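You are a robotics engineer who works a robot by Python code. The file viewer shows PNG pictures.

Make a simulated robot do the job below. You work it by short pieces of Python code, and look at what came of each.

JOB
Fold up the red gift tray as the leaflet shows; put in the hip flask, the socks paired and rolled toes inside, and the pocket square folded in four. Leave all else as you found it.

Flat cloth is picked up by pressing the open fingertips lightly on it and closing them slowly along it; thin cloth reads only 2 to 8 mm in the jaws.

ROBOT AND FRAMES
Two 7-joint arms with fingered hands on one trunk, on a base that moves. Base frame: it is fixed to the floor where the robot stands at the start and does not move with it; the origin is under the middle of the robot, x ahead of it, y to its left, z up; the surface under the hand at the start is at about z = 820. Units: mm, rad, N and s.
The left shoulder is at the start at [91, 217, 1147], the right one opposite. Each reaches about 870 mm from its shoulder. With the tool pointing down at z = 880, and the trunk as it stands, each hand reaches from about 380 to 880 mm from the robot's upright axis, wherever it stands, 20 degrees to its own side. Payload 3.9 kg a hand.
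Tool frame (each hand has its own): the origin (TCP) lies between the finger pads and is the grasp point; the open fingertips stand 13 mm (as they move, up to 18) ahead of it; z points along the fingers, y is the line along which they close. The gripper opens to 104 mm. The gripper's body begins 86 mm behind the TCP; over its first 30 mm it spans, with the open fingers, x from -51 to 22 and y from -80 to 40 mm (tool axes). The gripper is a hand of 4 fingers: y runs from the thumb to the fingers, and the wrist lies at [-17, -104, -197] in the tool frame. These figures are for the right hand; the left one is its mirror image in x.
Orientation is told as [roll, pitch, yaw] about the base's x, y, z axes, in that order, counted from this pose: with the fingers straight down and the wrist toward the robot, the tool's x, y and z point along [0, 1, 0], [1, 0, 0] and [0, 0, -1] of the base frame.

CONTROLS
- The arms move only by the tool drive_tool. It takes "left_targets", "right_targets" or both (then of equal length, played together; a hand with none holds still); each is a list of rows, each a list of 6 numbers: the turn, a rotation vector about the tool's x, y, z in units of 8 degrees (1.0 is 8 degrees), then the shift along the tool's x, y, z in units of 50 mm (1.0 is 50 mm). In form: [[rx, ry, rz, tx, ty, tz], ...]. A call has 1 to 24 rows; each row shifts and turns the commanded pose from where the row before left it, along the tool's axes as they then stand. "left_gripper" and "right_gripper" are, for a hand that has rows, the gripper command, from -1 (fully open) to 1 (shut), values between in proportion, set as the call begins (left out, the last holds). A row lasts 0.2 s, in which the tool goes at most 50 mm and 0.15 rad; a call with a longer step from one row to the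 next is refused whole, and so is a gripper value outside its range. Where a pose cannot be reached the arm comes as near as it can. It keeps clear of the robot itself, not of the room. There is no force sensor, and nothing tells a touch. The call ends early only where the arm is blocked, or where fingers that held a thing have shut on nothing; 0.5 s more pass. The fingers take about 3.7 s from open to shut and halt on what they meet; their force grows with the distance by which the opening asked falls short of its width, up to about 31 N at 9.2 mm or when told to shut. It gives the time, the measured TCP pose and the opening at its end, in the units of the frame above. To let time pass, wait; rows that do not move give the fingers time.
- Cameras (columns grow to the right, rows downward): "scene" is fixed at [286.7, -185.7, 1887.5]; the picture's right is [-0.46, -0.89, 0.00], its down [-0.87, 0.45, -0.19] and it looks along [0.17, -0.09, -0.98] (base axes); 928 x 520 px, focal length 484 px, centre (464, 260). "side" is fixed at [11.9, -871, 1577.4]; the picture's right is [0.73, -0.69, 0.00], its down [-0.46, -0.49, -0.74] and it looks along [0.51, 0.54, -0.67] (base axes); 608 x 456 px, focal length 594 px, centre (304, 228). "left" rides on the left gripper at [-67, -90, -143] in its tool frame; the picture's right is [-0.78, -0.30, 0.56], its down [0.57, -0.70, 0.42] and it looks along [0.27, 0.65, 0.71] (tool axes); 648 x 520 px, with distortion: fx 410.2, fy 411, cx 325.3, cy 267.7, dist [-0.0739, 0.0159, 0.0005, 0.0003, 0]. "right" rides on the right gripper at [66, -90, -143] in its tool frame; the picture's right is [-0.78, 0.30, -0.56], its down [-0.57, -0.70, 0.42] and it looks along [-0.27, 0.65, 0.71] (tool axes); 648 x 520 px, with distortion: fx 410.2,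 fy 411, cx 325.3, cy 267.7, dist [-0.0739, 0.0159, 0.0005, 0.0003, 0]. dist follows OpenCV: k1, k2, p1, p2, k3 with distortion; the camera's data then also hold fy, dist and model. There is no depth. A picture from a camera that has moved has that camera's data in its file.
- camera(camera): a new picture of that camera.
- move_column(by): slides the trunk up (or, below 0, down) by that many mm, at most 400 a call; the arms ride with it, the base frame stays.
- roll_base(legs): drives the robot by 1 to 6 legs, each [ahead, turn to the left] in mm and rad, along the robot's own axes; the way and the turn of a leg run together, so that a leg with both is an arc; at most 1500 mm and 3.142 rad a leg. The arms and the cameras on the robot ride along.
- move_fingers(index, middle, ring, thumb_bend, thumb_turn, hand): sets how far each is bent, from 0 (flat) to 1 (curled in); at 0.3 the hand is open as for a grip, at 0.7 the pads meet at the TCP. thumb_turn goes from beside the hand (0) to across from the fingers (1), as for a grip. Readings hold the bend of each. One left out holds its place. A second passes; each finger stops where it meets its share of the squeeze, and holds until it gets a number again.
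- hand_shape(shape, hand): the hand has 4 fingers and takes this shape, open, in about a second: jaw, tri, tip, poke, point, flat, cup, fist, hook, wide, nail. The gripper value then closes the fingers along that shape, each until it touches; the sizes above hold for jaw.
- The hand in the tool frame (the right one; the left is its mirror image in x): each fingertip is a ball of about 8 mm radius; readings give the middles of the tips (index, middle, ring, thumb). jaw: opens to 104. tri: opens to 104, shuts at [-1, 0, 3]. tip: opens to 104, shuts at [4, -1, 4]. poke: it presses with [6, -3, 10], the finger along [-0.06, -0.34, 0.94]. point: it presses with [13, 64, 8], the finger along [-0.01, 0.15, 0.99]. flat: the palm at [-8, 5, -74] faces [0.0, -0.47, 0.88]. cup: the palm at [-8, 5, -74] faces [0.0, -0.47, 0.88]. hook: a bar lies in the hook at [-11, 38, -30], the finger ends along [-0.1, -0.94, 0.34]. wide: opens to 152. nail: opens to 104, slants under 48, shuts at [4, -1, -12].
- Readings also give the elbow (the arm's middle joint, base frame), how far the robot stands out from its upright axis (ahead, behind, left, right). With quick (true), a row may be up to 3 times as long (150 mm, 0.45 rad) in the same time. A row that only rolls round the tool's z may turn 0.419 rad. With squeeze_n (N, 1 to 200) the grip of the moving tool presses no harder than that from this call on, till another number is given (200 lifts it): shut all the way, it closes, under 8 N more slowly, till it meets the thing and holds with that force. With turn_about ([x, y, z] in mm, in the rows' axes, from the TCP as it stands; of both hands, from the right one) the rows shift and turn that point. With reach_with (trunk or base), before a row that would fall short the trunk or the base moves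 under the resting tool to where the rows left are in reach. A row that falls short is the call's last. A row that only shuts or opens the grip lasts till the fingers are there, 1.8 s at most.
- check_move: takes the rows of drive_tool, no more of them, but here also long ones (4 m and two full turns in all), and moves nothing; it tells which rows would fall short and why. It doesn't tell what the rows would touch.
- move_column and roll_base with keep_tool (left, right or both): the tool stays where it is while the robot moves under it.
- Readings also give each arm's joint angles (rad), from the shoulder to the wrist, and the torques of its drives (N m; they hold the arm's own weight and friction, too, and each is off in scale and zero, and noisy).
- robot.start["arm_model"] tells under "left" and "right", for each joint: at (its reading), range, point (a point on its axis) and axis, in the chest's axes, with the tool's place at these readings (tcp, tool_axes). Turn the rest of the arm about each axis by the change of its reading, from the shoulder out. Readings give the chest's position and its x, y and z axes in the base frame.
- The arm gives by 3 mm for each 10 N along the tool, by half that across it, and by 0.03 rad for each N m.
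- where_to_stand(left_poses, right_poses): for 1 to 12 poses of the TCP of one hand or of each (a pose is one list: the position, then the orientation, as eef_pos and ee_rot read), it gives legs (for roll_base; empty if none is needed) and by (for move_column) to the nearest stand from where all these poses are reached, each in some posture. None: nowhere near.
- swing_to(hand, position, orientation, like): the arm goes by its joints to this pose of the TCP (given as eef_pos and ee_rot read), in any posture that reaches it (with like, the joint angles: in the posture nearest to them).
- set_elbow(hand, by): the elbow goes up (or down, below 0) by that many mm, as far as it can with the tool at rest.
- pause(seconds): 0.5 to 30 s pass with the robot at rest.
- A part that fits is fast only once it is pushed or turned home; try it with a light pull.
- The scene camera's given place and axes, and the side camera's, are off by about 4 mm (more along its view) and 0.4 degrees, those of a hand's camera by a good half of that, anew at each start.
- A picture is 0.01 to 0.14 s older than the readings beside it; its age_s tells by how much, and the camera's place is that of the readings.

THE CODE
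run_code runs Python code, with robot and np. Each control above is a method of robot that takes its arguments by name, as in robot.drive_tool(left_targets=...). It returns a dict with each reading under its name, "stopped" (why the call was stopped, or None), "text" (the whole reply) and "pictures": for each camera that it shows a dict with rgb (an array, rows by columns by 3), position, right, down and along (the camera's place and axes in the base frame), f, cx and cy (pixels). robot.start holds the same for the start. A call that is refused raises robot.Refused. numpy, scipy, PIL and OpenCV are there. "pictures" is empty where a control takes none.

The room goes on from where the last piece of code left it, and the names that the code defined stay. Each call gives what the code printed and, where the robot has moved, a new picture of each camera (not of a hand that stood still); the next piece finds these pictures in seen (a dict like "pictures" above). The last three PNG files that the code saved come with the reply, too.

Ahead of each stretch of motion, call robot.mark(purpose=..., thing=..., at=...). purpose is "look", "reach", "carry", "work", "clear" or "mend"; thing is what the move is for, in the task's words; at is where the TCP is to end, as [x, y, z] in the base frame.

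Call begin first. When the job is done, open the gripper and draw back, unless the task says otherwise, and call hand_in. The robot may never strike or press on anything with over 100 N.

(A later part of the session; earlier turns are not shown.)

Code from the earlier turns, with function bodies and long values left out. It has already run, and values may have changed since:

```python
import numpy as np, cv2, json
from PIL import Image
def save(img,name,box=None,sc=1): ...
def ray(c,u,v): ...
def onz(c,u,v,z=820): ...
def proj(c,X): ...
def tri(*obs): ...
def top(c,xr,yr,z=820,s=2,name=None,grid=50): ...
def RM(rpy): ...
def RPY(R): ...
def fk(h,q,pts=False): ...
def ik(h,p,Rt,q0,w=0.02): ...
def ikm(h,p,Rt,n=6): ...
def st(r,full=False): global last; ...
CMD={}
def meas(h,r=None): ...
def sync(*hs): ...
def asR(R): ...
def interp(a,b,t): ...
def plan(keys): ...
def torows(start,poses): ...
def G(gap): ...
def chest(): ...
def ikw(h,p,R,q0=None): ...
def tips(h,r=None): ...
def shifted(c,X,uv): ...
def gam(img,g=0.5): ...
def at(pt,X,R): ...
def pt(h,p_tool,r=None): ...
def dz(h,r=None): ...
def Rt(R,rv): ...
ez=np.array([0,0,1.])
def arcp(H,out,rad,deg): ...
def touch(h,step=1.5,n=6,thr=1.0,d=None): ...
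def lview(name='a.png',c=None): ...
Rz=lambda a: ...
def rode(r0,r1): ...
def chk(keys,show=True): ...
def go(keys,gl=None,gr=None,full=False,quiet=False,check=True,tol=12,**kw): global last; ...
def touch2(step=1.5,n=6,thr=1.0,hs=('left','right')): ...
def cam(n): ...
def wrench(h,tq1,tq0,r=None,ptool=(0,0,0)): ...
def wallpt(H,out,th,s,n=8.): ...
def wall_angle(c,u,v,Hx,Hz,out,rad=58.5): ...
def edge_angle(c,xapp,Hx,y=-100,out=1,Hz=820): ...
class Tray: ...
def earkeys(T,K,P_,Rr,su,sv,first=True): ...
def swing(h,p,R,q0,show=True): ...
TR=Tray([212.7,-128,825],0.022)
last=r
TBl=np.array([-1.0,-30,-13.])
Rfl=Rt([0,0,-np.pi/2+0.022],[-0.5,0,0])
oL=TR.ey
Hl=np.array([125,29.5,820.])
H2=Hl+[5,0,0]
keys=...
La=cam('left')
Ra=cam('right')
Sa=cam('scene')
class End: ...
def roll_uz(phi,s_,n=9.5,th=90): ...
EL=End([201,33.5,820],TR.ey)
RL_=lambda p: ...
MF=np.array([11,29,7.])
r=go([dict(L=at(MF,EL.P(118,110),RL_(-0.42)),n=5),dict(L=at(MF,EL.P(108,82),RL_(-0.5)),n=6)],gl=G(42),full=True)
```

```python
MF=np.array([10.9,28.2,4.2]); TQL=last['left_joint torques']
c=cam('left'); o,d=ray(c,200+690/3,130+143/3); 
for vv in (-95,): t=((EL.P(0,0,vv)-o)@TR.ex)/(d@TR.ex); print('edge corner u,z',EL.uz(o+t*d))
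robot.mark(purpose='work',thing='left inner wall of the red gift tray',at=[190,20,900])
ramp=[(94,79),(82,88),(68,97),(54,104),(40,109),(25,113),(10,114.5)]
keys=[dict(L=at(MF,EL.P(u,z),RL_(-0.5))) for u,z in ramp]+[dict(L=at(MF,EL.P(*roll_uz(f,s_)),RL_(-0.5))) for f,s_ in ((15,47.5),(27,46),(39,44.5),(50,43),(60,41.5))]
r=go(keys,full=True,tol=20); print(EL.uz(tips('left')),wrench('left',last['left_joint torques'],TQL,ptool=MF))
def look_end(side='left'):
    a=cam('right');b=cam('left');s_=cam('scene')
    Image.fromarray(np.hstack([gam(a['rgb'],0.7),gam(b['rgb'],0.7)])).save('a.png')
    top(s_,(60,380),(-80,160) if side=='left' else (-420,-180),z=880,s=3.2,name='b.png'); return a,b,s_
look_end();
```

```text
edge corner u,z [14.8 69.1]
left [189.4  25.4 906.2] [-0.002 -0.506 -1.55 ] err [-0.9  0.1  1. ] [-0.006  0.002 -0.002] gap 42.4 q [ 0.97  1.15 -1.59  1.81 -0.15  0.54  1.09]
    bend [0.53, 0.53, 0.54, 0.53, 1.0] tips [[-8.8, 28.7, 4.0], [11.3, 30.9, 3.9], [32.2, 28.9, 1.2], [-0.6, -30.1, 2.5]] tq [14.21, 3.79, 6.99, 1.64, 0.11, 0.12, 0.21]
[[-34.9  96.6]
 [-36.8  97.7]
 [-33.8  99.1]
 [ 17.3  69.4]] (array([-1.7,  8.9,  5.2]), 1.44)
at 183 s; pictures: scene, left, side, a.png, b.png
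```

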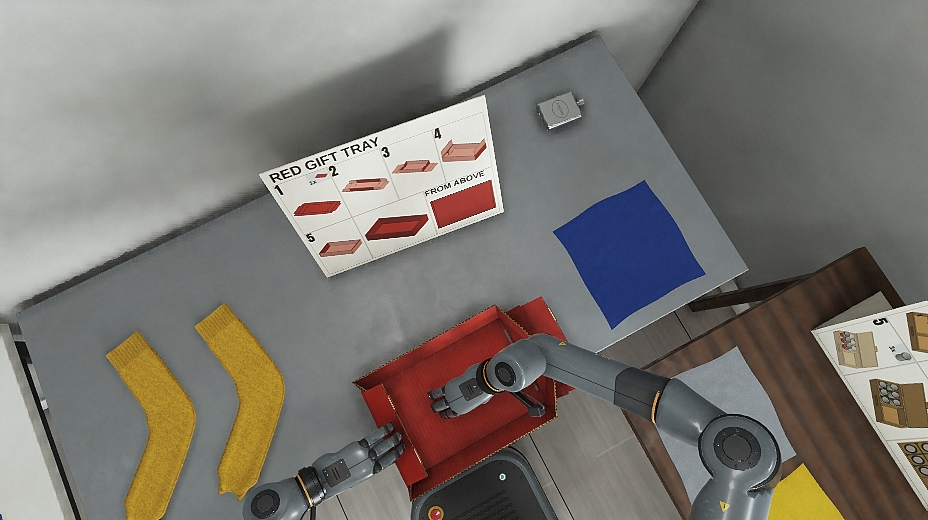

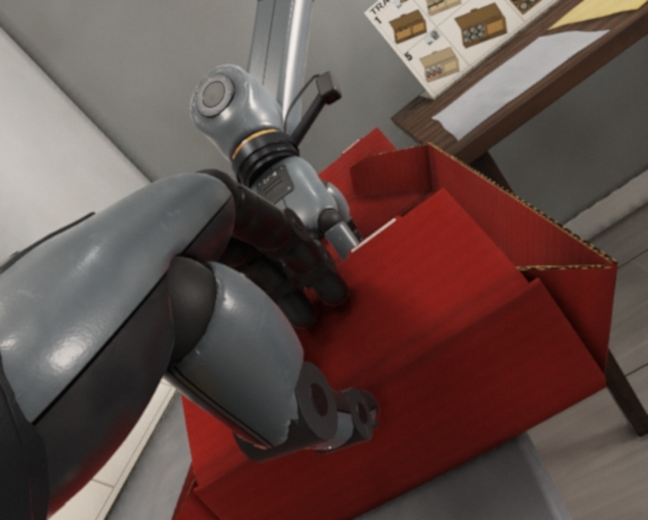

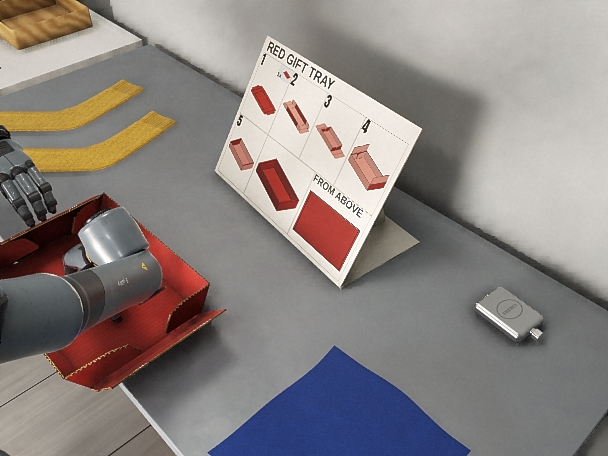

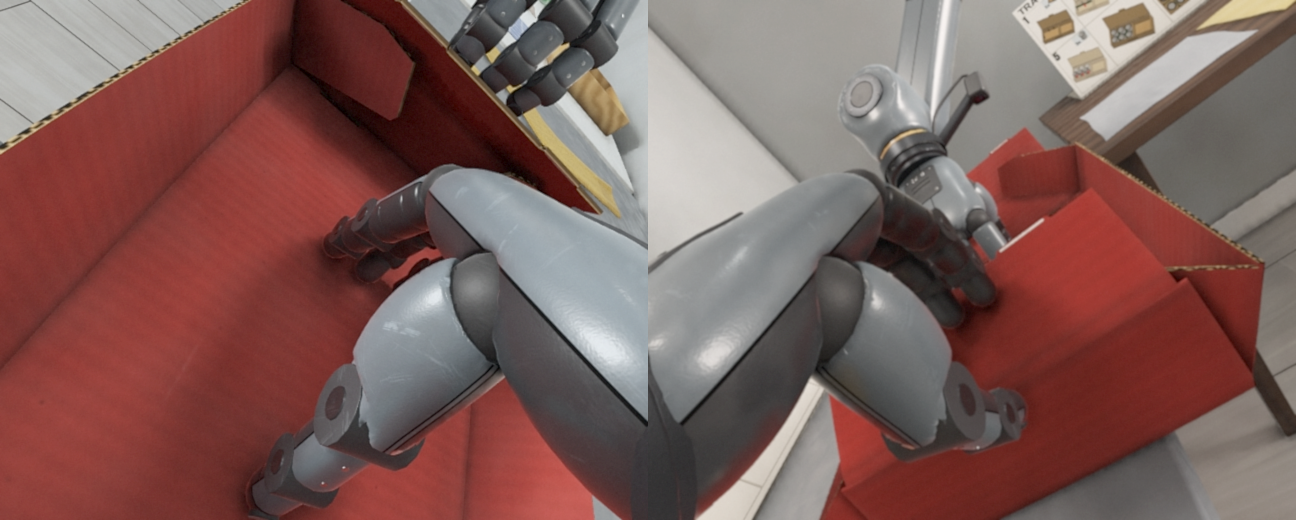

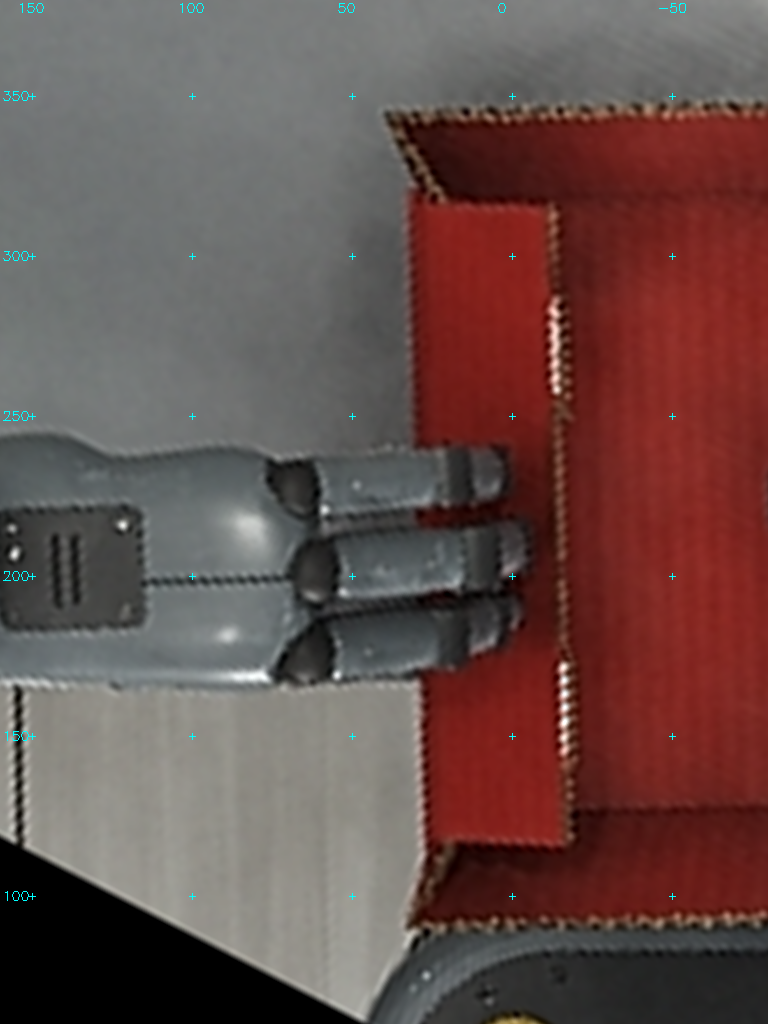

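```python
c=cam('left'); sc_=cam('scene')
def line2(E,c,u,v,off=(0,0,0)):
    o,d=ray(c,u,v); o=o+np.array(off); return np.array([(o-E.H)@E.o,o[2]-E.H[2]]),np.array([d@E.o,d[2]])
def x2(a,b):
    t=np.linalg.solve(np.array([a[1],-b[1]]).T,b[0]-a[0]); return (a[0]+t[0]*a[1]).round(1)
def sline(E,x,y,z,off): 
    u,v=proj(sc_,[x,y,z]); return line2(E,sc_,u,v,off)
off=(-14,-6,-2)
print('base',x2(line2(EL,c,520,433),(np.array([0,-1.5]),np.array([1.,0]))))
print('A',x2(line2(EL,c,538,279),sline(EL,117,26.5,880,off)))
print('edge',x2(line2(EL,c,443,187),sline(EL,117,-17,880,off)))
save(gam(cam('right')['rgb'],0.6),'a.png',(260,0,620,230),4)
save(gam(c['rgb'],0.7),'b.png',(300,130,648,480),3)
```

```text
base [ 0.6 -1.5]
A [-10.7  57.7]
edge [-61.   97.1]
at 185 s; pictures: a.png, b.png
```

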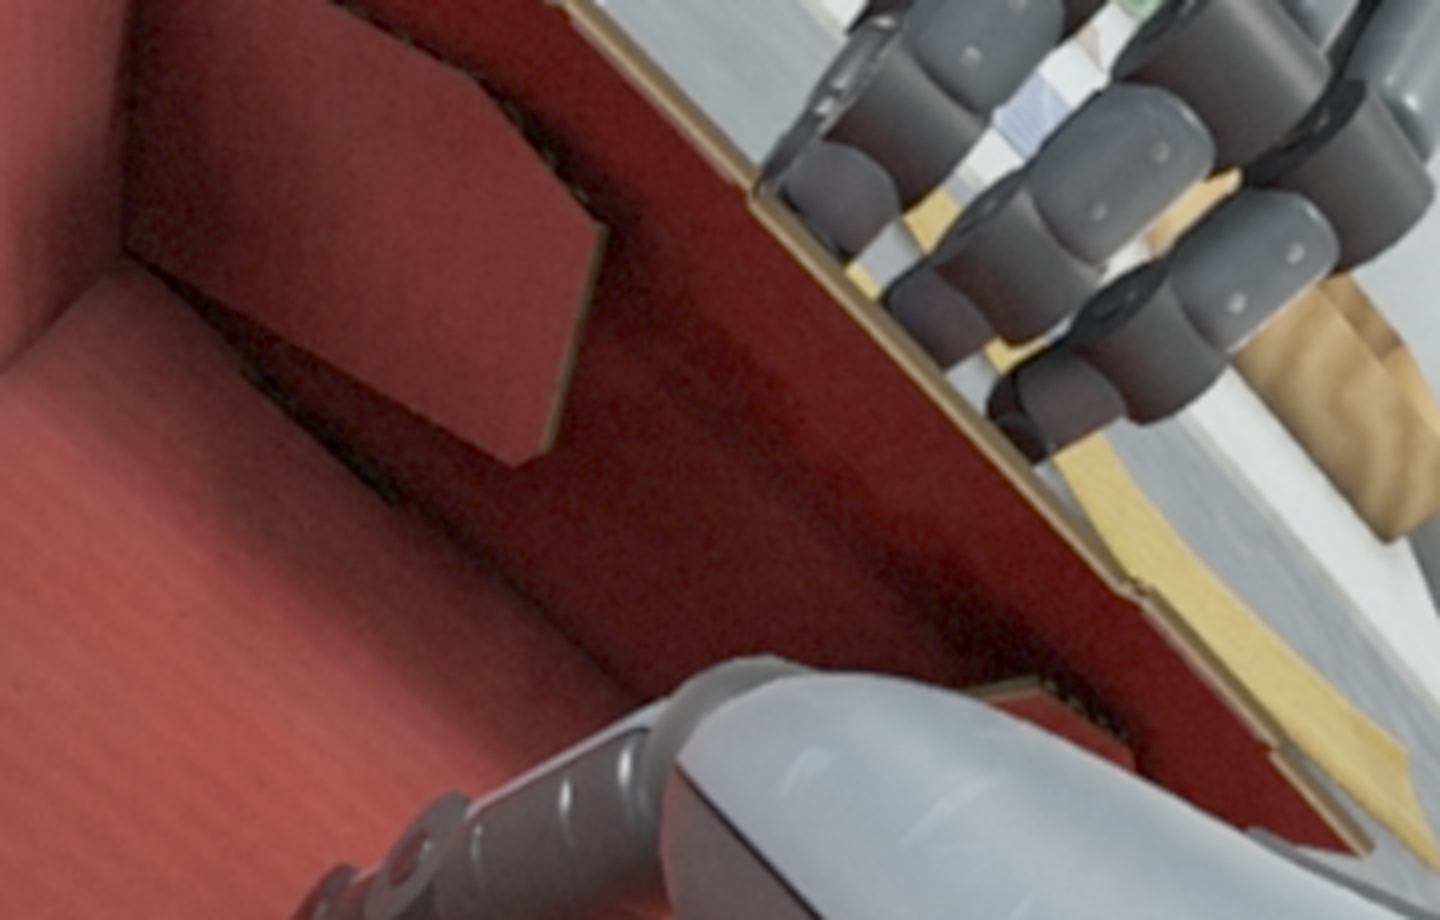

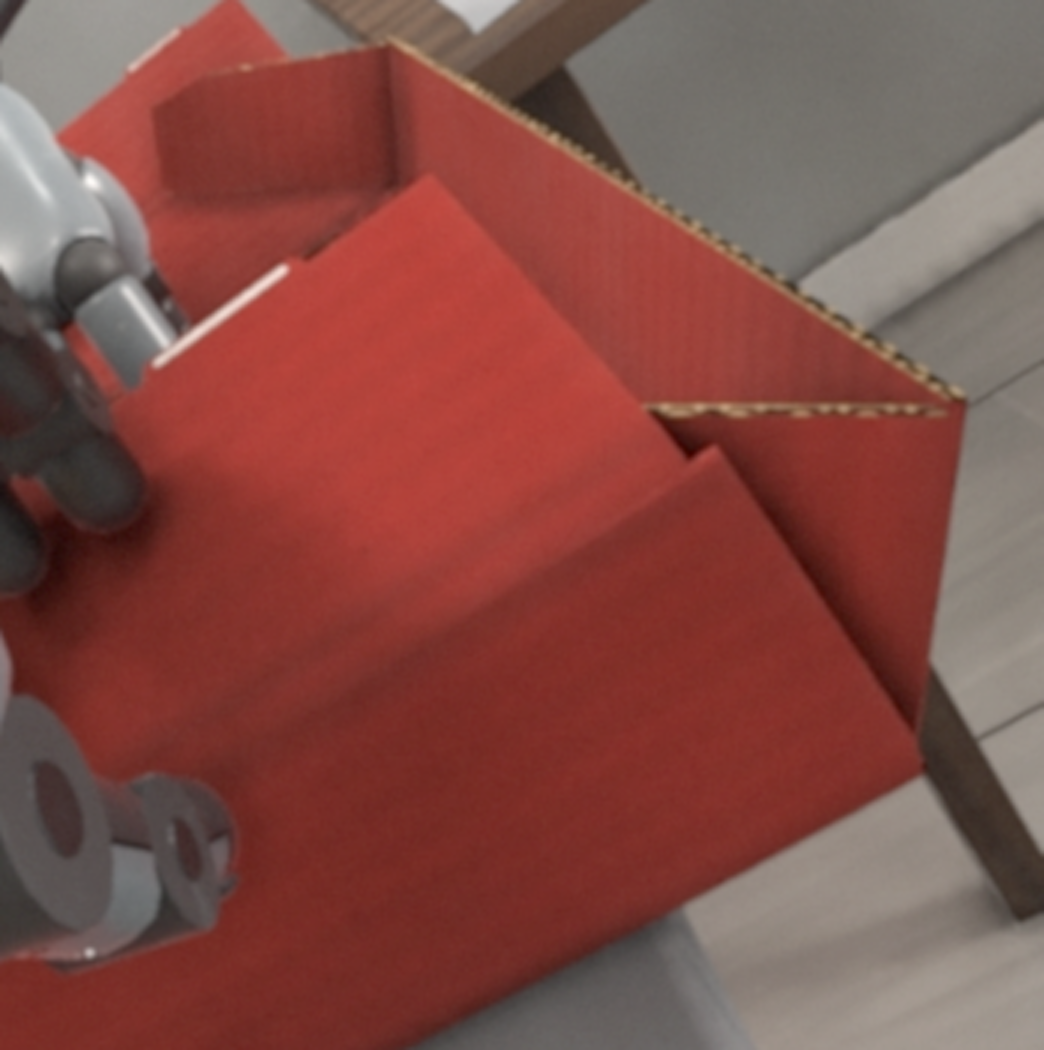

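```python
def simear(path,mu,ke=0.075/66,kw=0.43/66,a0=125,w0=66,show=True):
    # path: list of (theta, phi_abs); ear top corner and tip against the inner wall's underside
    a,w=np.radians(a0),np.radians(w0); ke=ke*57.3*1000; kw=kw*57.3*1000; ar=wr=np.radians(69)
    pts=[(76,52),(97,42)]; anch=[None,None]; out=[]
    def X(a,w,d,h): return np.array([-3+d*np.cos(a),102+h*np.cos(w)-d*np.sin(a)*np.sin(w),h*np.sin(w)+d*np.sin(a)*np.cos(w)])
    P_=np.array(path,float); N=400*(len(path)-1)
    for i in range(N+1):
        t=i/N*(len(path)-1); k=min(int(t),len(path)-2); th,ph=np.radians(P_[k]+(P_[k+1]-P_[k])*(t-k))
        A=59*np.array([np.cos(th),0,np.sin(th)]); ang=np.pi/2+ph; mid=(th+ang)/2
        B=A+7*np.array([np.cos(mid),0,np.sin(mid)]); dd=np.array([np.cos(ang),0,np.sin(ang)]); nn=np.array([-np.sin(ang),0,np.cos(ang)])
        amin=np.interp(np.degrees(th),[60,90,93,96,100],np.radians([72,90,105,118,125]))
        for it in range(6):
            Q=np.array([-ke*(a-ar),-kw*(w-wr)]); Nn=0
            for j,(d,h) in enumerate(pts):
                x=X(a,w,d,h); J=np.stack([(X(a+1e-4,w,d,h)-x)/1e-4,(X(a,w+1e-4,d,h)-x)/1e-4],1)
                pen=2.5-(x-B)@nn; s_=(x-B)@dd
                if pen>0 and 0<s_<56:
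                    loc=np.array([s_,x[1]]); 
                    if anch[j] is None: anch[j]=loc.copy()
                    fn=5*pen; ft=-5*(loc-anch[j]); m=np.linalg.norm(ft)
                    if m>mu*fn: ft*=mu*fn/m; anch[j]=loc+ft/5
                    Q+=J.T@(fn*nn+ft[0]*dd+ft[1]*np.array([0,1.,0])); Nn+=fn
                else: anch[j]=None
            a=max(min(a+Q[0]/6e4,np.radians(135)),amin); w=min(w+Q[1]/6e4,np.radians(92))
        if i%400==0: out.append((int(np.degrees(th)),int(round(np.degrees(ph))),'a%d w%d N%.1f'%(np.degrees(a),np.degrees(w),Nn)))
    return out
for mu in (0.3,0.5,0.8):
    print(mu,'on',simear([(100,52),(94,60),(91,68),(89,80),(88,90),(88,100),(88,110),(88,120)],mu))
    print(mu,'ideal',simear([(88,0),(88,30),(88,60),(88,80),(88,90),(88,100),(88,110),(88,120)],mu,a0=90,w0=69))
```

```text
0.3 on [(100, 52, 'a125 w66 N0.0'), (94, 60, 'a109 w69 N0.6'), (91, 68, 'a106 w74 N1.1'), (89, 80, 'a105 w78 N1.5'), (88, 90, 'a102 w81 N1.6'), (88, 100, 'a88 w69 N0.0'), (88, 110, 'a88 w69 N0.0'), (88, 120, 'a88 w69 N0.0')]
0.3 ideal [(88, 0, 'a89 w69 N0.0'), (88, 30, 'a93 w70 N0.5'), (88, 60, 'a99 w74 N1.0'), (88, 80, 'a101 w79 N1.6'), (88, 90, 'a100 w82 N1.6'), (88, 100, 'a88 w69 N0.0'), (88, 110, 'a88 w69 N0.0'), (88, 120, 'a88 w69 N0.0')]
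0.5 on [(100, 52, 'a125 w66 N0.0'), (94, 60, 'a109 w69 N0.7'), (91, 68, 'a108 w72 N1.3'), (89, 80, 'a109 w77 N2.1'), (88, 90, 'a109 w81 N2.6'), (88, 100, 'a108 w85 N2.4'), (88, 110, 'a88 w75 N0.0'), (88, 120, 'a88 w69 N0.0')]
0.5 ideal [(88, 0, 'a89 w69 N0.0'), (88, 30, 'a93 w70 N0.5'), (88, 60, 'a99 w74 N1.2'), (88, 80, 'a102 w78 N2.2'), (88, 90, 'a102 w81 N2.4'), (88, 100, 'a101 w84 N2.1'), (88, 110, 'a88 w69 N0.0'), (88, 120, 'a88 w69 N0.0')]
0.8 on [(100, 52, 'a125 w66 N0.0'), (94, 60, 'a109 w69 N0.7'), (91, 68, 'a109 w71 N2.1'), (89, 80, 'a111 w75 N4.1'), (88, 90, 'a112 w80 N5.8'), (88, 100, 'a113 w85 N6.0'), (88, 110, 'a111 w90 N4.4'), (88, 120, 'a109 w92 N17.0')]
0.8 ideal [(88, 0, 'a89 w69 N0.0'), (88, 30, 'a93 w70 N0.6'), (88, 60, 'a99 w73 N1.9'), (88, 80, 'a102 w78 N4.3'), (88, 90, 'a103 w81 N5.1'), (88, 100, 'a103 w84 N4.7'), (88, 110, 'a101 w87 N3.3'), (88, 120, 'a92 w84 N0.9')]
at 185 s; pictures: none, as the robot has not moved
```

```python
def shape_L():
    a,b,s_=look_end(); return a,b,s_
r=go([dict(L=at(MF,EL.P(u,z),RL_(-0.5))) for u,z in ((-33,92),(-30,89),(-28,86),(-27,84))],full=True,tol=20); print(EL.uz(tips('left')),wrench('left',last['left_joint torques'],TQL,ptool=MF))
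a,c,sc_=look_end()
save(gam(a['rgb'],0.6),'c.png',(260,0,620,230),4)
```

```text
left [189.3  31.8 896.1] [-0.002 -0.51  -1.55 ] err [-0.8 -1.2  1.9] [-0.01   0.002 -0.002] gap 43.3 q [ 0.94  1.15 -1.59  1.79 -0.14  0.56  1.06]
    bend [0.52, 0.54, 0.54, 0.53, 1.0] tips [[-9.9, 31.2, 3.9], [11.2, 27.9, 4.3], [32.2, 28.9, 1.2], [-0.6, -30.1, 2.5]] tq [13.38, 4.21, 5.97, 0.99, -0.18, -0.07, 0.17]
[[-30.5  87.9]
 [-27.9  85.9]
 [-27.4  89.1]
 [ 23.6  59.2]] (array([-1.4,  7.9,  7.2]), 1.69)
at 189 s; pictures: scene, left, side, a.png, b.png, c.png
```

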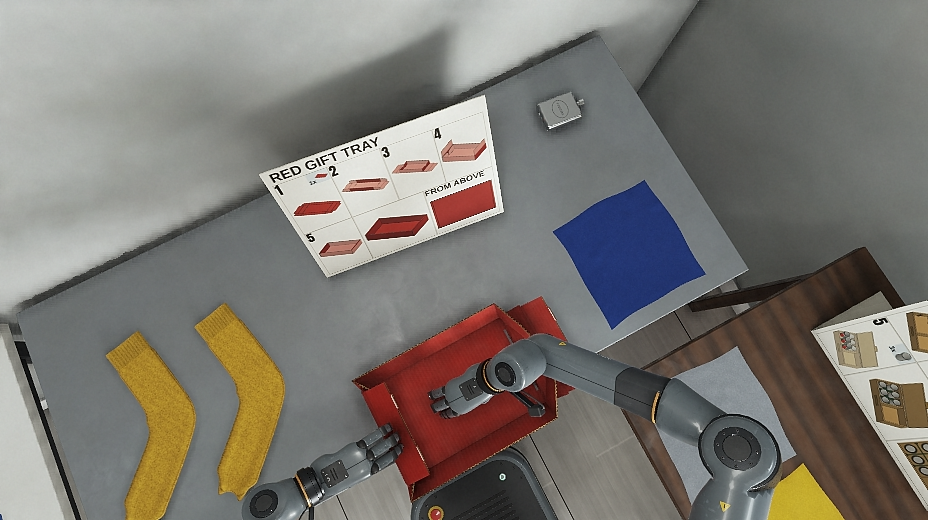

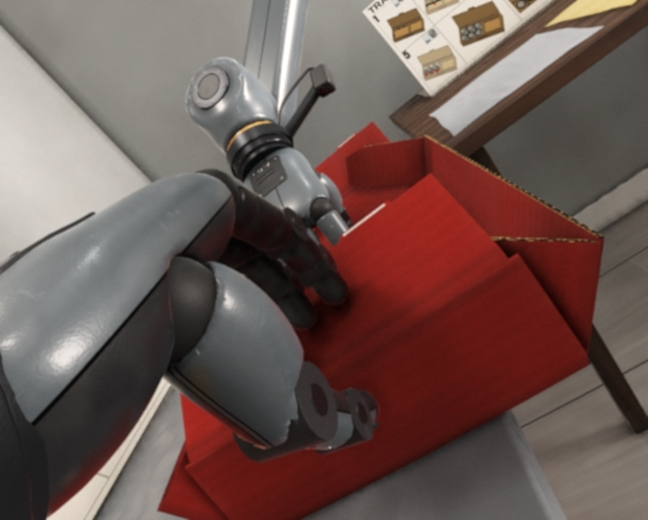

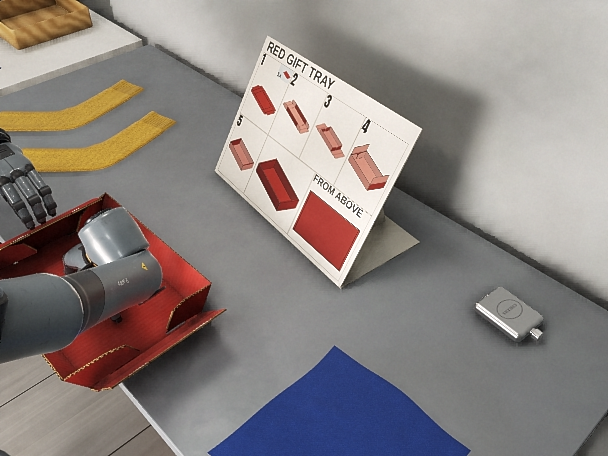

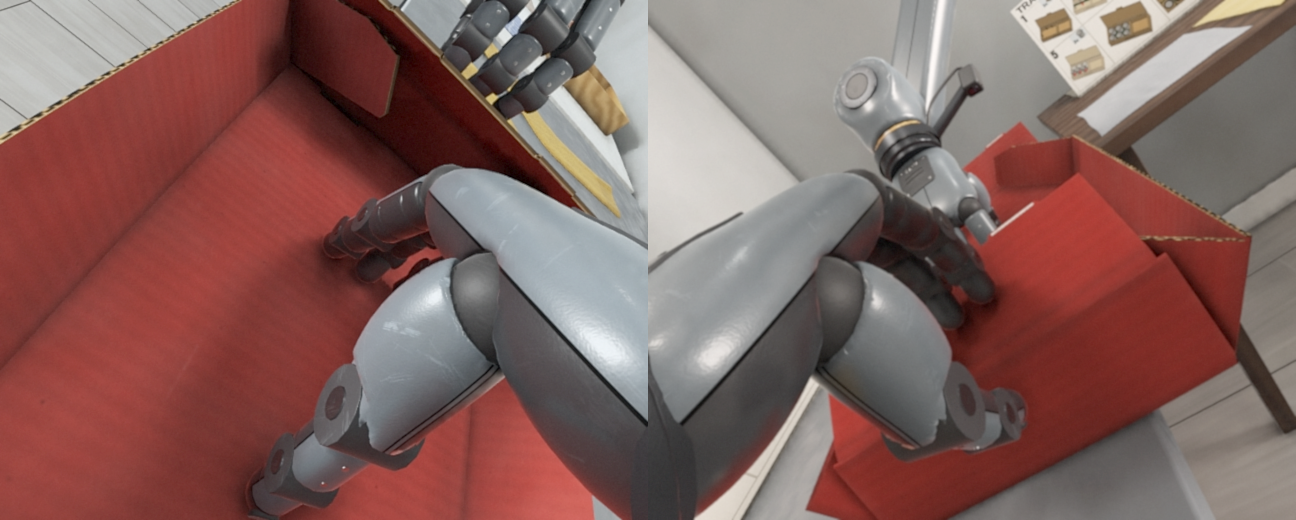

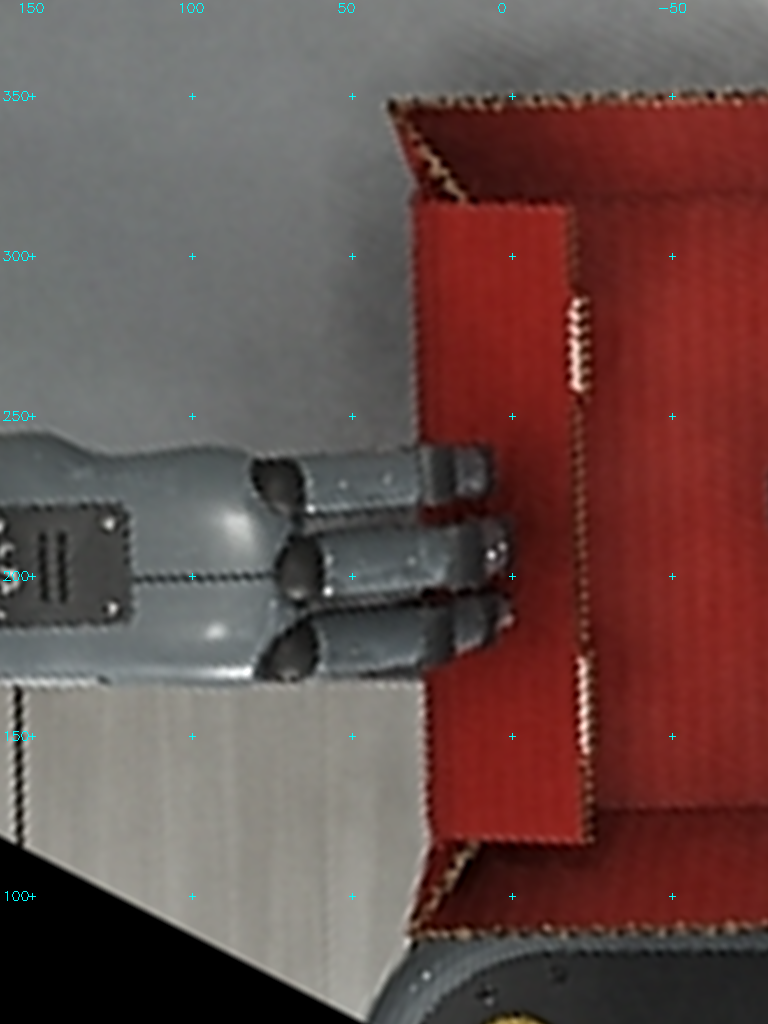

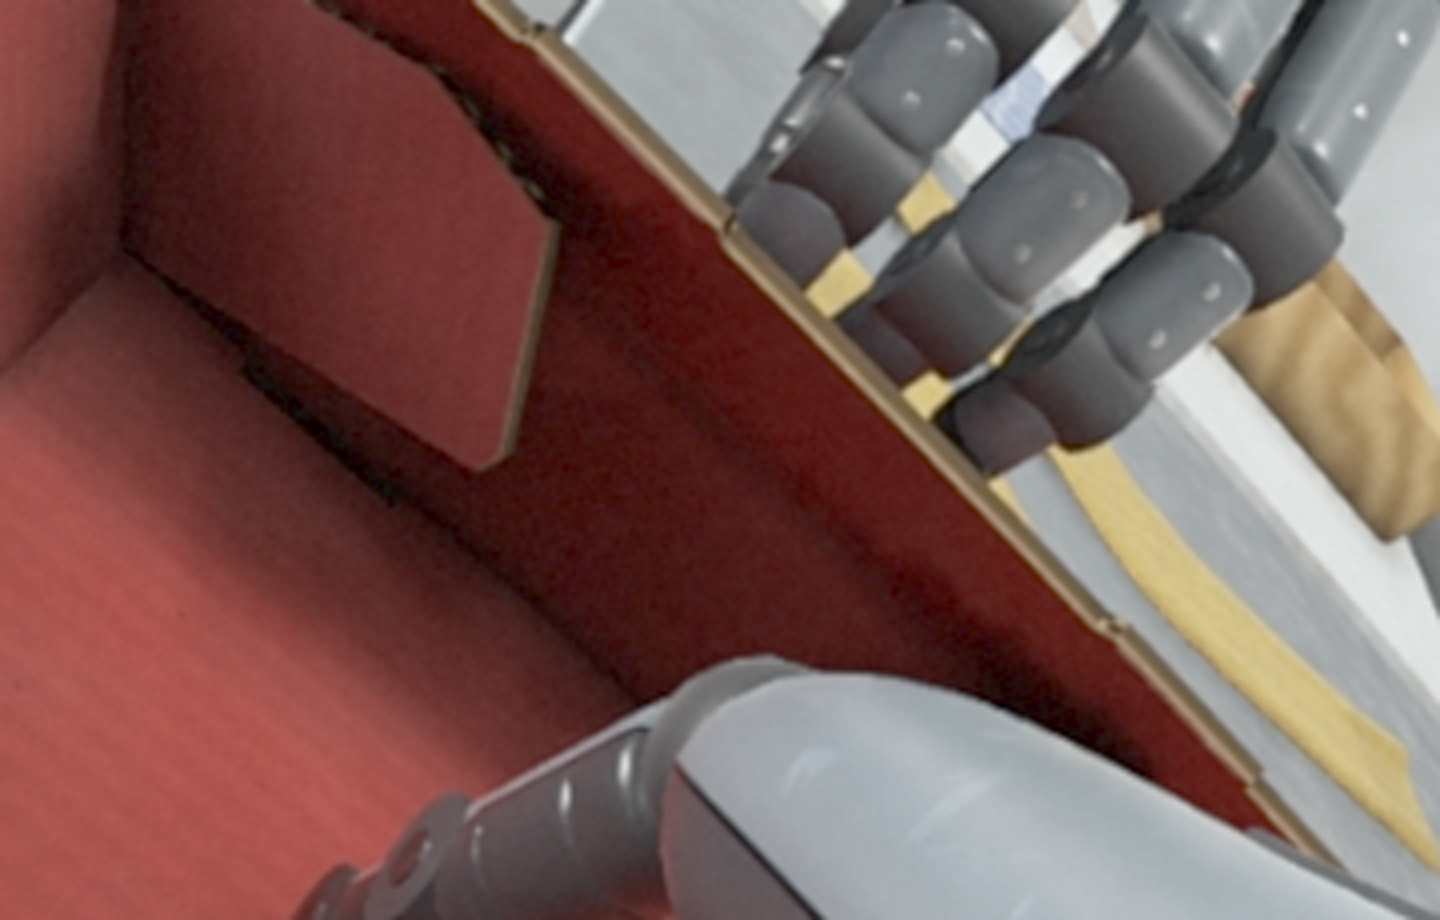

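```python
import inspect
a,b,s_=look_end('left')
sd=cam('side'); save(sd['rgb'],'c.png',sc=1.6)
st(last,True)
print(tips('left'),[EL.uz(t) for t in tips('left')])
```

```text
left [189.3  31.8 896.1] [-0.002 -0.51  -1.55 ] jaw gap 43.3 q [ 0.94  1.15 -1.59  1.79 -0.14  0.56  1.06]
    bend [0.52, 0.54, 0.54, 0.53, 1.0] tips [[-9.9, 31.2, 3.9], [11.2, 27.9, 4.3], [32.2, 28.9, 1.2], [-0.6, -30.1, 2.5]] tq [13.38, 4.21, 5.97, 0.99, -0.18, -0.07, 0.17] elb [-6.0, 445.2, 1173.0]
right [ 207.3 -150.3  837. ] [-0.014 -0.021  1.592] jaw gap 97.0 q [ 1.04  1.21 -1.63  1.62 -0.8   0.68  1.58]
    bend [0.3, 0.3, 0.3, 0.35, 0.98] tips [[12.5, 59.4, 3.0], [-10.7, 60.4, 4.0], [-34.9, 58.8, 0.4], [0.1, -61.1, 0.9]] tq [5.3, 4.27, 0.27, -0.77, -1.52, -0.01, -0.01] elb [-3.1, -451.9, 1199.8]
base [-262.3, -3.5, 0.004] chest [-266.9, -1.2, 1226.3] t 188.5
[[180.    2.5 907.9]
 [201.    5.6 905.9]
 [222.    6.6 909.1]
 [188.2  56.8 879.2]] [array([-30.5,  87.9]), array([-27.9,  85.9]), array([-27.4,  89.1]), array([23.6, 59.2])]
at 192 s; pictures: a.png, b.png, c.png
```

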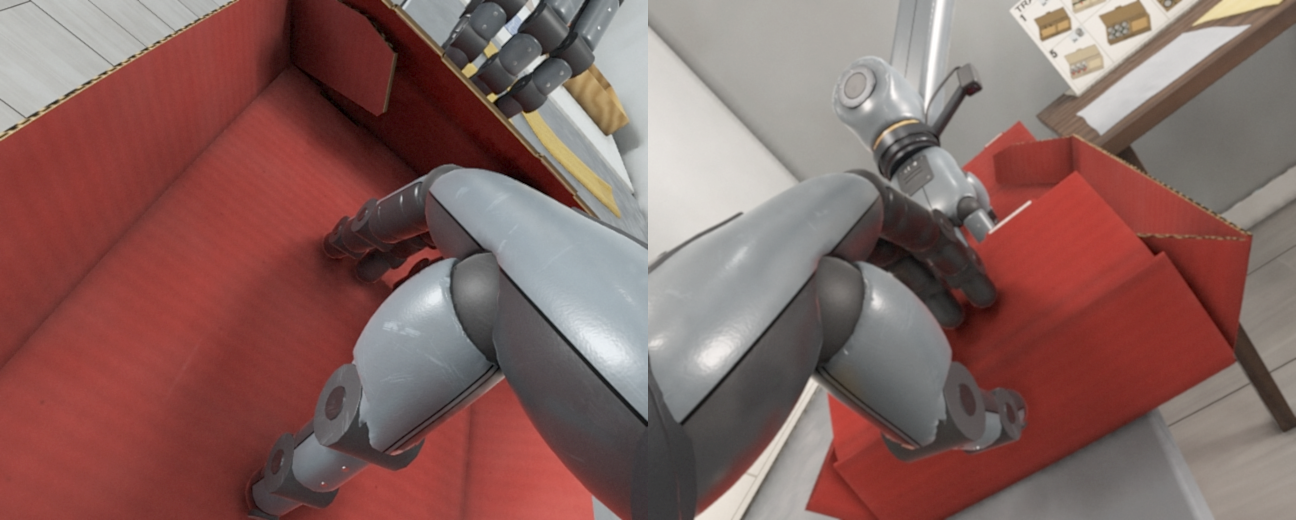

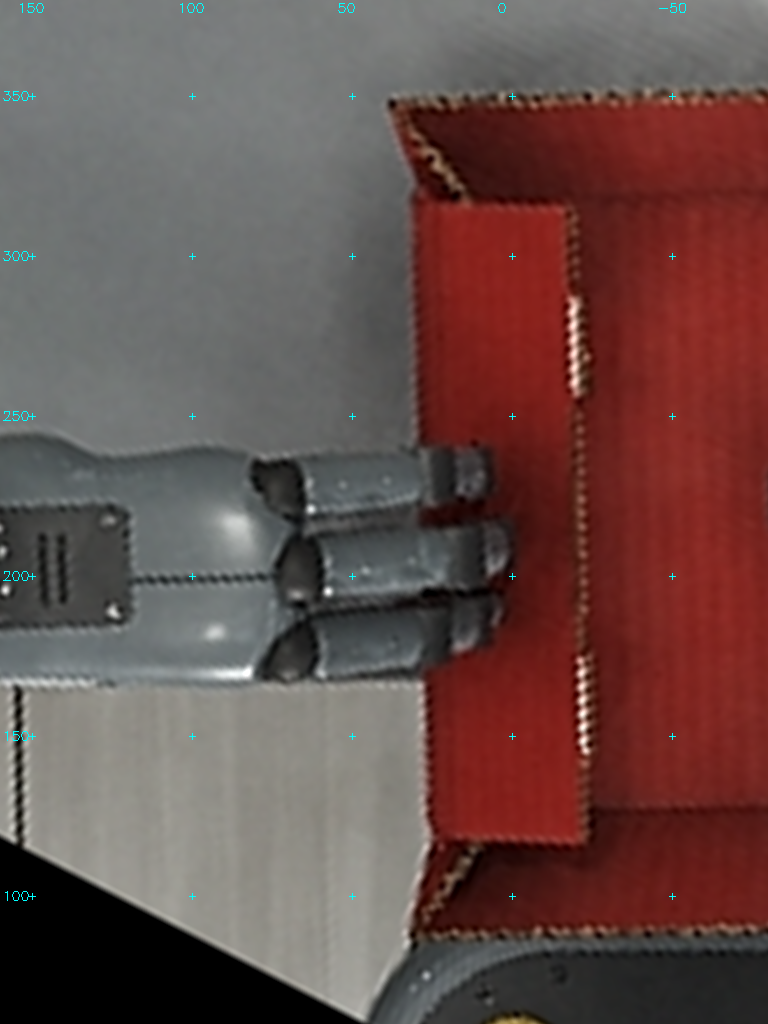

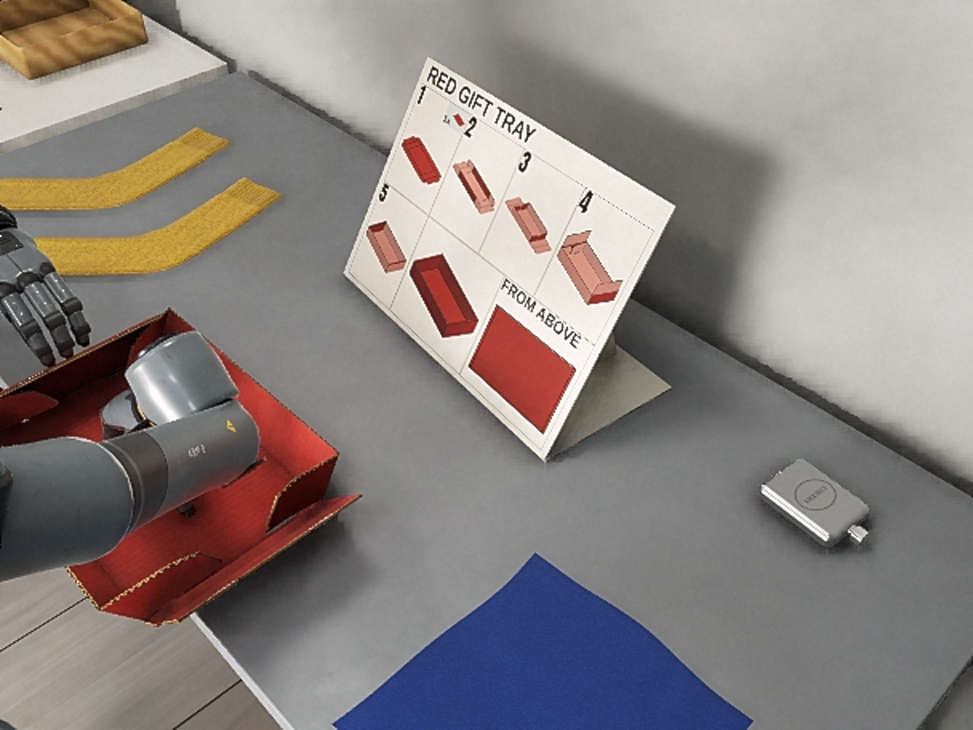

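```python
save(s_['rgb'],'a.png',box=(250,150,700,520),sc=2.6)
```

```text
at 192 s; pictures: a.png
```

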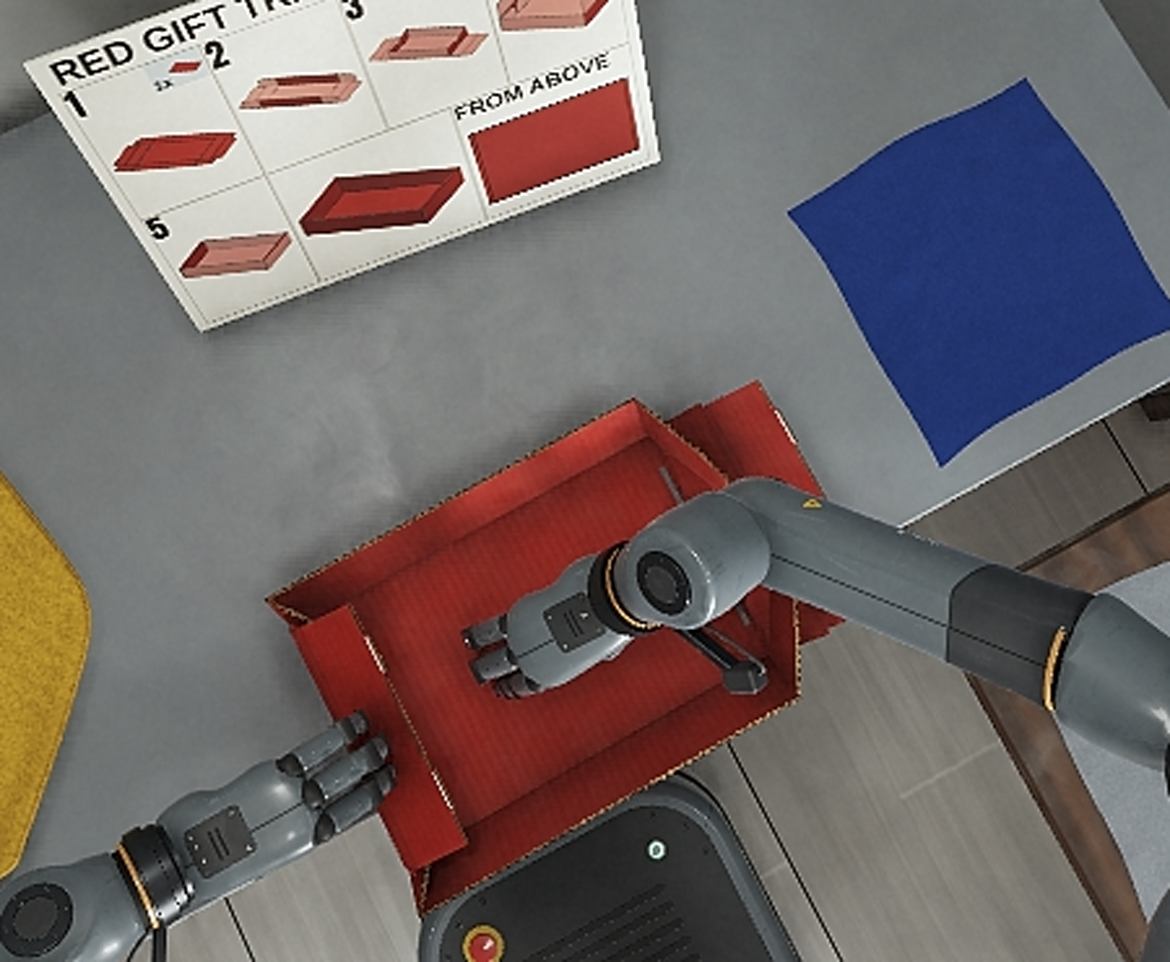

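```python
for mu in (0.25,0.4,0.6):
    for th in (75,82,88,92):
        p=[(th,10),(th,40),(th,60),(th,75),(th,90),(88 if th<88 else th,100),(90,115),(90,140)]
        print(mu,th,simear(p,mu,a0=80,w0=69)[1:])
```

```text
0.25 75 [(75, 40, 'a86 w71 N0.4'), (75, 60, 'a91 w74 N0.9'), (75, 75, 'a93 w78 N1.4'), (75, 90, 'a92 w83 N1.6'), (88, 100, 'a88 w69 N0.0'), (90, 115, 'a90 w69 N0.0'), (90, 140, 'a90 w69 N0.0')]
0.25 82 [(82, 40, 'a90 w71 N0.5'), (82, 60, 'a94 w74 N0.9'), (82, 75, 'a97 w78 N1.4'), (82, 90, 'a95 w82 N1.4'), (88, 100, 'a88 w69 N0.0'), (90, 115, 'a90 w69 N0.0'), (90, 140, 'a90 w69 N0.0')]
0.25 88 [(88, 40, 'a95 w71 N0.6'), (88, 60, 'a98 w74 N1.0'), (88, 75, 'a100 w78 N1.4'), (88, 90, 'a98 w82 N1.4'), (88, 100, 'a88 w69 N0.0'), (90, 115, 'a90 w69 N0.0'), (90, 140, 'a90 w69 N0.0')]
0.25 92 [(92, 40, 'a100 w69 N0.0'), (92, 60, 'a102 w73 N0.9'), (92, 75, 'a104 w77 N1.4'), (92, 90, 'a100 w82 N1.4'), (92, 100, 'a100 w83 N1.8'), (90, 115, 'a90 w70 N0.0'), (90, 140, 'a90 w69 N0.0')]
0.4 75 [(75, 40, 'a86 w70 N0.5'), (75, 60, 'a91 w74 N1.0'), (75, 75, 'a94 w78 N1.7'), (75, 90, 'a94 w83 N2.0'), (88, 100, 'a94 w83 N1.2'), (90, 115, 'a90 w69 N0.0'), (90, 140, 'a90 w69 N0.0')]
0.4 82 [(82, 40, 'a90 w71 N0.6'), (82, 60, 'a94 w74 N1.1'), (82, 75, 'a97 w77 N1.6'), (82, 90, 'a97 w82 N2.0'), (88, 100, 'a96 w83 N1.3'), (90, 115, 'a90 w69 N0.0'), (90, 140, 'a90 w69 N0.0')]
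0.4 88 [(88, 40, 'a95 w71 N0.6'), (88, 60, 'a98 w74 N1.1'), (88, 75, 'a101 w77 N1.7'), (88, 90, 'a101 w81 N2.0'), (88, 100, 'a96 w83 N1.3'), (90, 115, 'a90 w69 N0.0'), (90, 140, 'a90 w69 N0.0')]
0.4 92 [(92, 40, 'a100 w69 N0.0'), (92, 60, 'a103 w73 N1.1'), (92, 75, 'a106 w77 N1.7'), (92, 90, 'a106 w81 N2.1'), (92, 100, 'a100 w83 N1.4'), (90, 115, 'a90 w70 N0.0'), (90, 140, 'a90 w69 N0.0')]
0.6 75 [(75, 40, 'a86 w70 N0.6'), (75, 60, 'a91 w74 N1.4'), (75, 75, 'a94 w78 N2.4'), (75, 90, 'a95 w83 N2.8'), (88, 100, 'a105 w85 N1.7'), (90, 115, 'a90 w78 N0.0'), (90, 140, 'a90 w69 N0.0')]
0.6 82 [(82, 40, 'a90 w71 N0.7'), (82, 60, 'a94 w74 N1.4'), (82, 75, 'a97 w77 N2.3'), (82, 90, 'a98 w82 N2.9'), (88, 100, 'a103 w84 N2.7'), (90, 115, 'a90 w73 N0.0'), (90, 140, 'a90 w69 N0.0')]
0.6 88 [(88, 40, 'a95 w71 N0.7'), (88, 60, 'a98 w74 N1.4'), (88, 75, 'a101 w77 N2.3'), (88, 90, 'a102 w81 N2.9'), (88, 100, 'a101 w84 N2.7'), (90, 115, 'a90 w72 N0.0'), (90, 140, 'a90 w69 N0.0')]
0.6 92 [(92, 40, 'a100 w69 N0.0'), (92, 60, 'a104 w72 N1.3'), (92, 75, 'a107 w76 N2.2'), (92, 90, 'a108 w81 N3.1'), (92, 100, 'a108 w85 N3.0'), (90, 115, 'a90 w80 N0.0'), (90, 140, 'a90 w69 N0.0')]
at 192 s; pictures: none, as the robot has not moved
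```

```python
p0,R0=CMD['left']; print(p0, EL.uz(p0), (p0-EL.H)@TR.ex)
p1=p0+16*ez-42*TR.ex-3*TR.ey
robot.mark(purpose='mend',thing='red gift tray, left end flap',at=p1.round(0).tolist())
go([dict(L=(p1,R0),v=14)],tol=20)
r=robot.move_fingers(hand='left',index=0,middle=0,ring=0); st(r,True)
print([ (EL.uz(t).tolist(), round(float((t-EL.H)@TR.ex))) for t in tips('left')])
a,b,s_=look_end('left'); sd=cam('side'); save(sd['rgb'],'c.png',box=(0,100,304,400),sc=3)
```

```text
[190.10788613  33.02169259 894.16604657] [-0.2 74.2] -10.900000000000013
STOPPED: None ['left'] clock: 193.0
left_eef_pos: [147.0, 28.8, 910.3]
left_ee_rot: [0.0, -0.503, -1.548]
left_finger_gap: 42.8
left_shape: jaw
left_bend: [0.54, 0.54, 0.54, 0.53, 1.0]
left_fingertips: [[-9.2, 27.5, 3.3], [11.0, 28.9, 4.4], [32.2, 28.9, 1.2], [-0.6, -30.1, 2.5]]
left_joint angles: [0.911, 1.244, -1.581, 1.972, -0.18, 0.461, 1.07]
left_joint torques: [13.32, 4.11, 7.0, 2.84, 0.14, 0.59, 0.31]
left_elbow:
[]
left [147.   28.8 910.3] [ 0.    -0.503 -1.548] jaw gap 42.8 q [ 0.91  1.24 -1.58  1.97 -0.18  0.46  1.07]
    bend [0.54, 0.54, 0.54, 0.53, 1.0] tips [[-9.2, 27.5, 3.3], [11.0, 28.9, 4.4], [32.2, 28.9, 1.2], [-0.6, -30.1, 2.5]] tq [13.32, 4.11, 7.0, 2.84, 0.14, 0.59, 0.31] elb [-27.0, 463.0, 1184.9]
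right [ 207.4 -150.1  837. ] [-0.014 -0.021  1.592] jaw gap 97.0 q [ 1.04  1.21 -1.62  1.62 -0.8   0.68  1.58]
    bend [0.3, 0.3, 0.3, 0.35, 0.98] tips [[12.5, 59.4, 3.0], [-10.7, 60.4, 4.0], [-34.9, 58.8, 0.4], [0.1, -61.1, 0.9]] tq [5.51, 4.61, 0.8, -0.53, -1.43, -0.16, -0.05] elb [-3.1, -451.9, 1199.8]
base [-262.3, -3.5, 0.004] chest [-266.6, -1.0, 1226.3] t 193.0
Traceback (most recent call last):
  File "code65", line 4, in <module>
    go([dict(L=(p1,R0),v=14)],tol=20)
    ~~^^^^^^^^^^^^^^^^^^^^^^^^^^^^^^^
  File "code22", line 24, in go
    print('STOPPED:',r['stopped'],bad,r['text'][:400]); print([l for l in r['text'].split('\n') if 'short' in l or 'row' in l]); st(r,True); sync(*po.keys()); raise RuntimeError('move ended early')
                                                                                                                                                               ^^^^^^^^^^^^^^^^^^^^^^^^^^^^^^^^^^^^^^
RuntimeError: move ended early
at 193 s; pictures: scene, left, side
```

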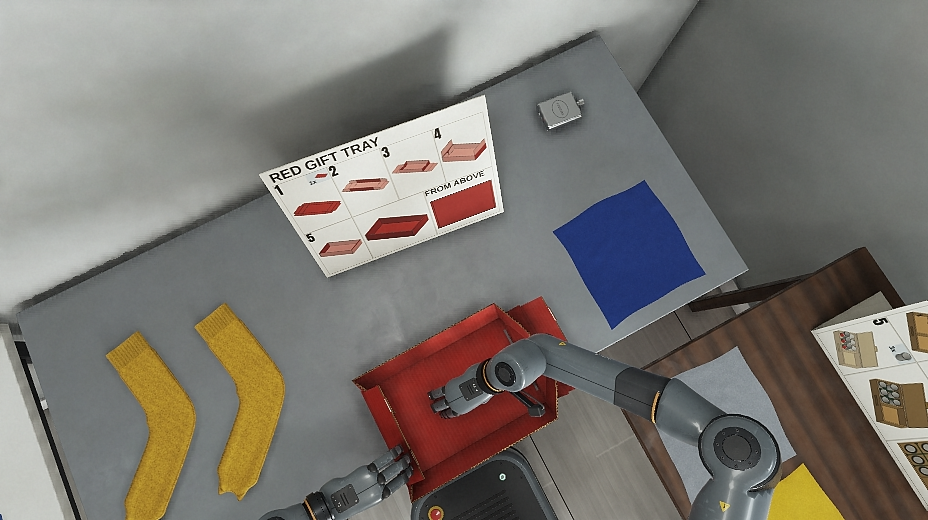

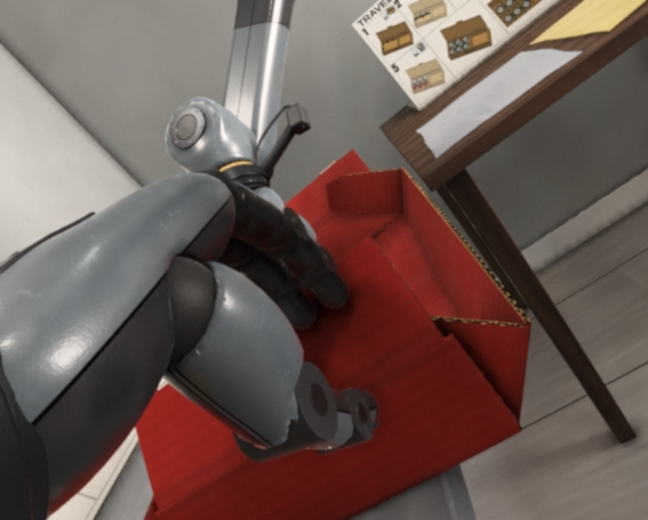

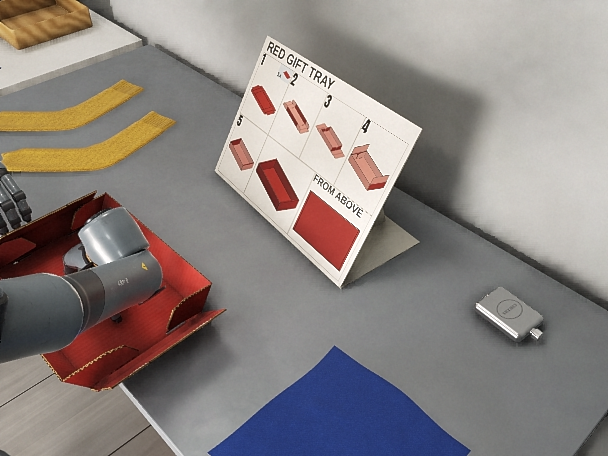

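```python
Rsave=R0.copy()
R0=np.array([[0,1,0],[1,0,0],[0,0,-1.]])
CMD['left']=(p1,Rsave)
print(meas('left')[1].round(3),Rsave.round(3),CMD['right'])
used=set()
for n,f in list(globals().items()):
    if callable(f) and hasattr(f,'__code__') and getattr(f,'__module__',None)==go.__module__:
        used|={x for x in f.__code__.co_names if x in globals() and not callable(globals()[x])}
print(sorted(used))
a,b,s_=look_end('left')
```

```text
[[ 1.     0.02   0.011]
 [ 0.023 -0.876 -0.482]
 [ 0.     0.482 -0.876]] [[ 1.     0.019  0.011]
 [ 0.022 -0.877 -0.479]
 [ 0.     0.479 -0.878]] (array([ 204., -152.,  828.]), array([[-9.99758010e-01, -2.19938259e-02,  4.39935177e-04],
       [-2.19982254e-02,  9.99558065e-01, -1.99938272e-02],
       [ 0.00000000e+00, -1.99986667e-02, -9.99800007e-01]]))
['AM', 'CMD', 'Image', 'R0', 'S', 'T', 'cv2', 'ez', 'keys', 'last', 'np', 'o', 'robot', 'sc_']
at 195 s; pictures: a.png, b.png
```

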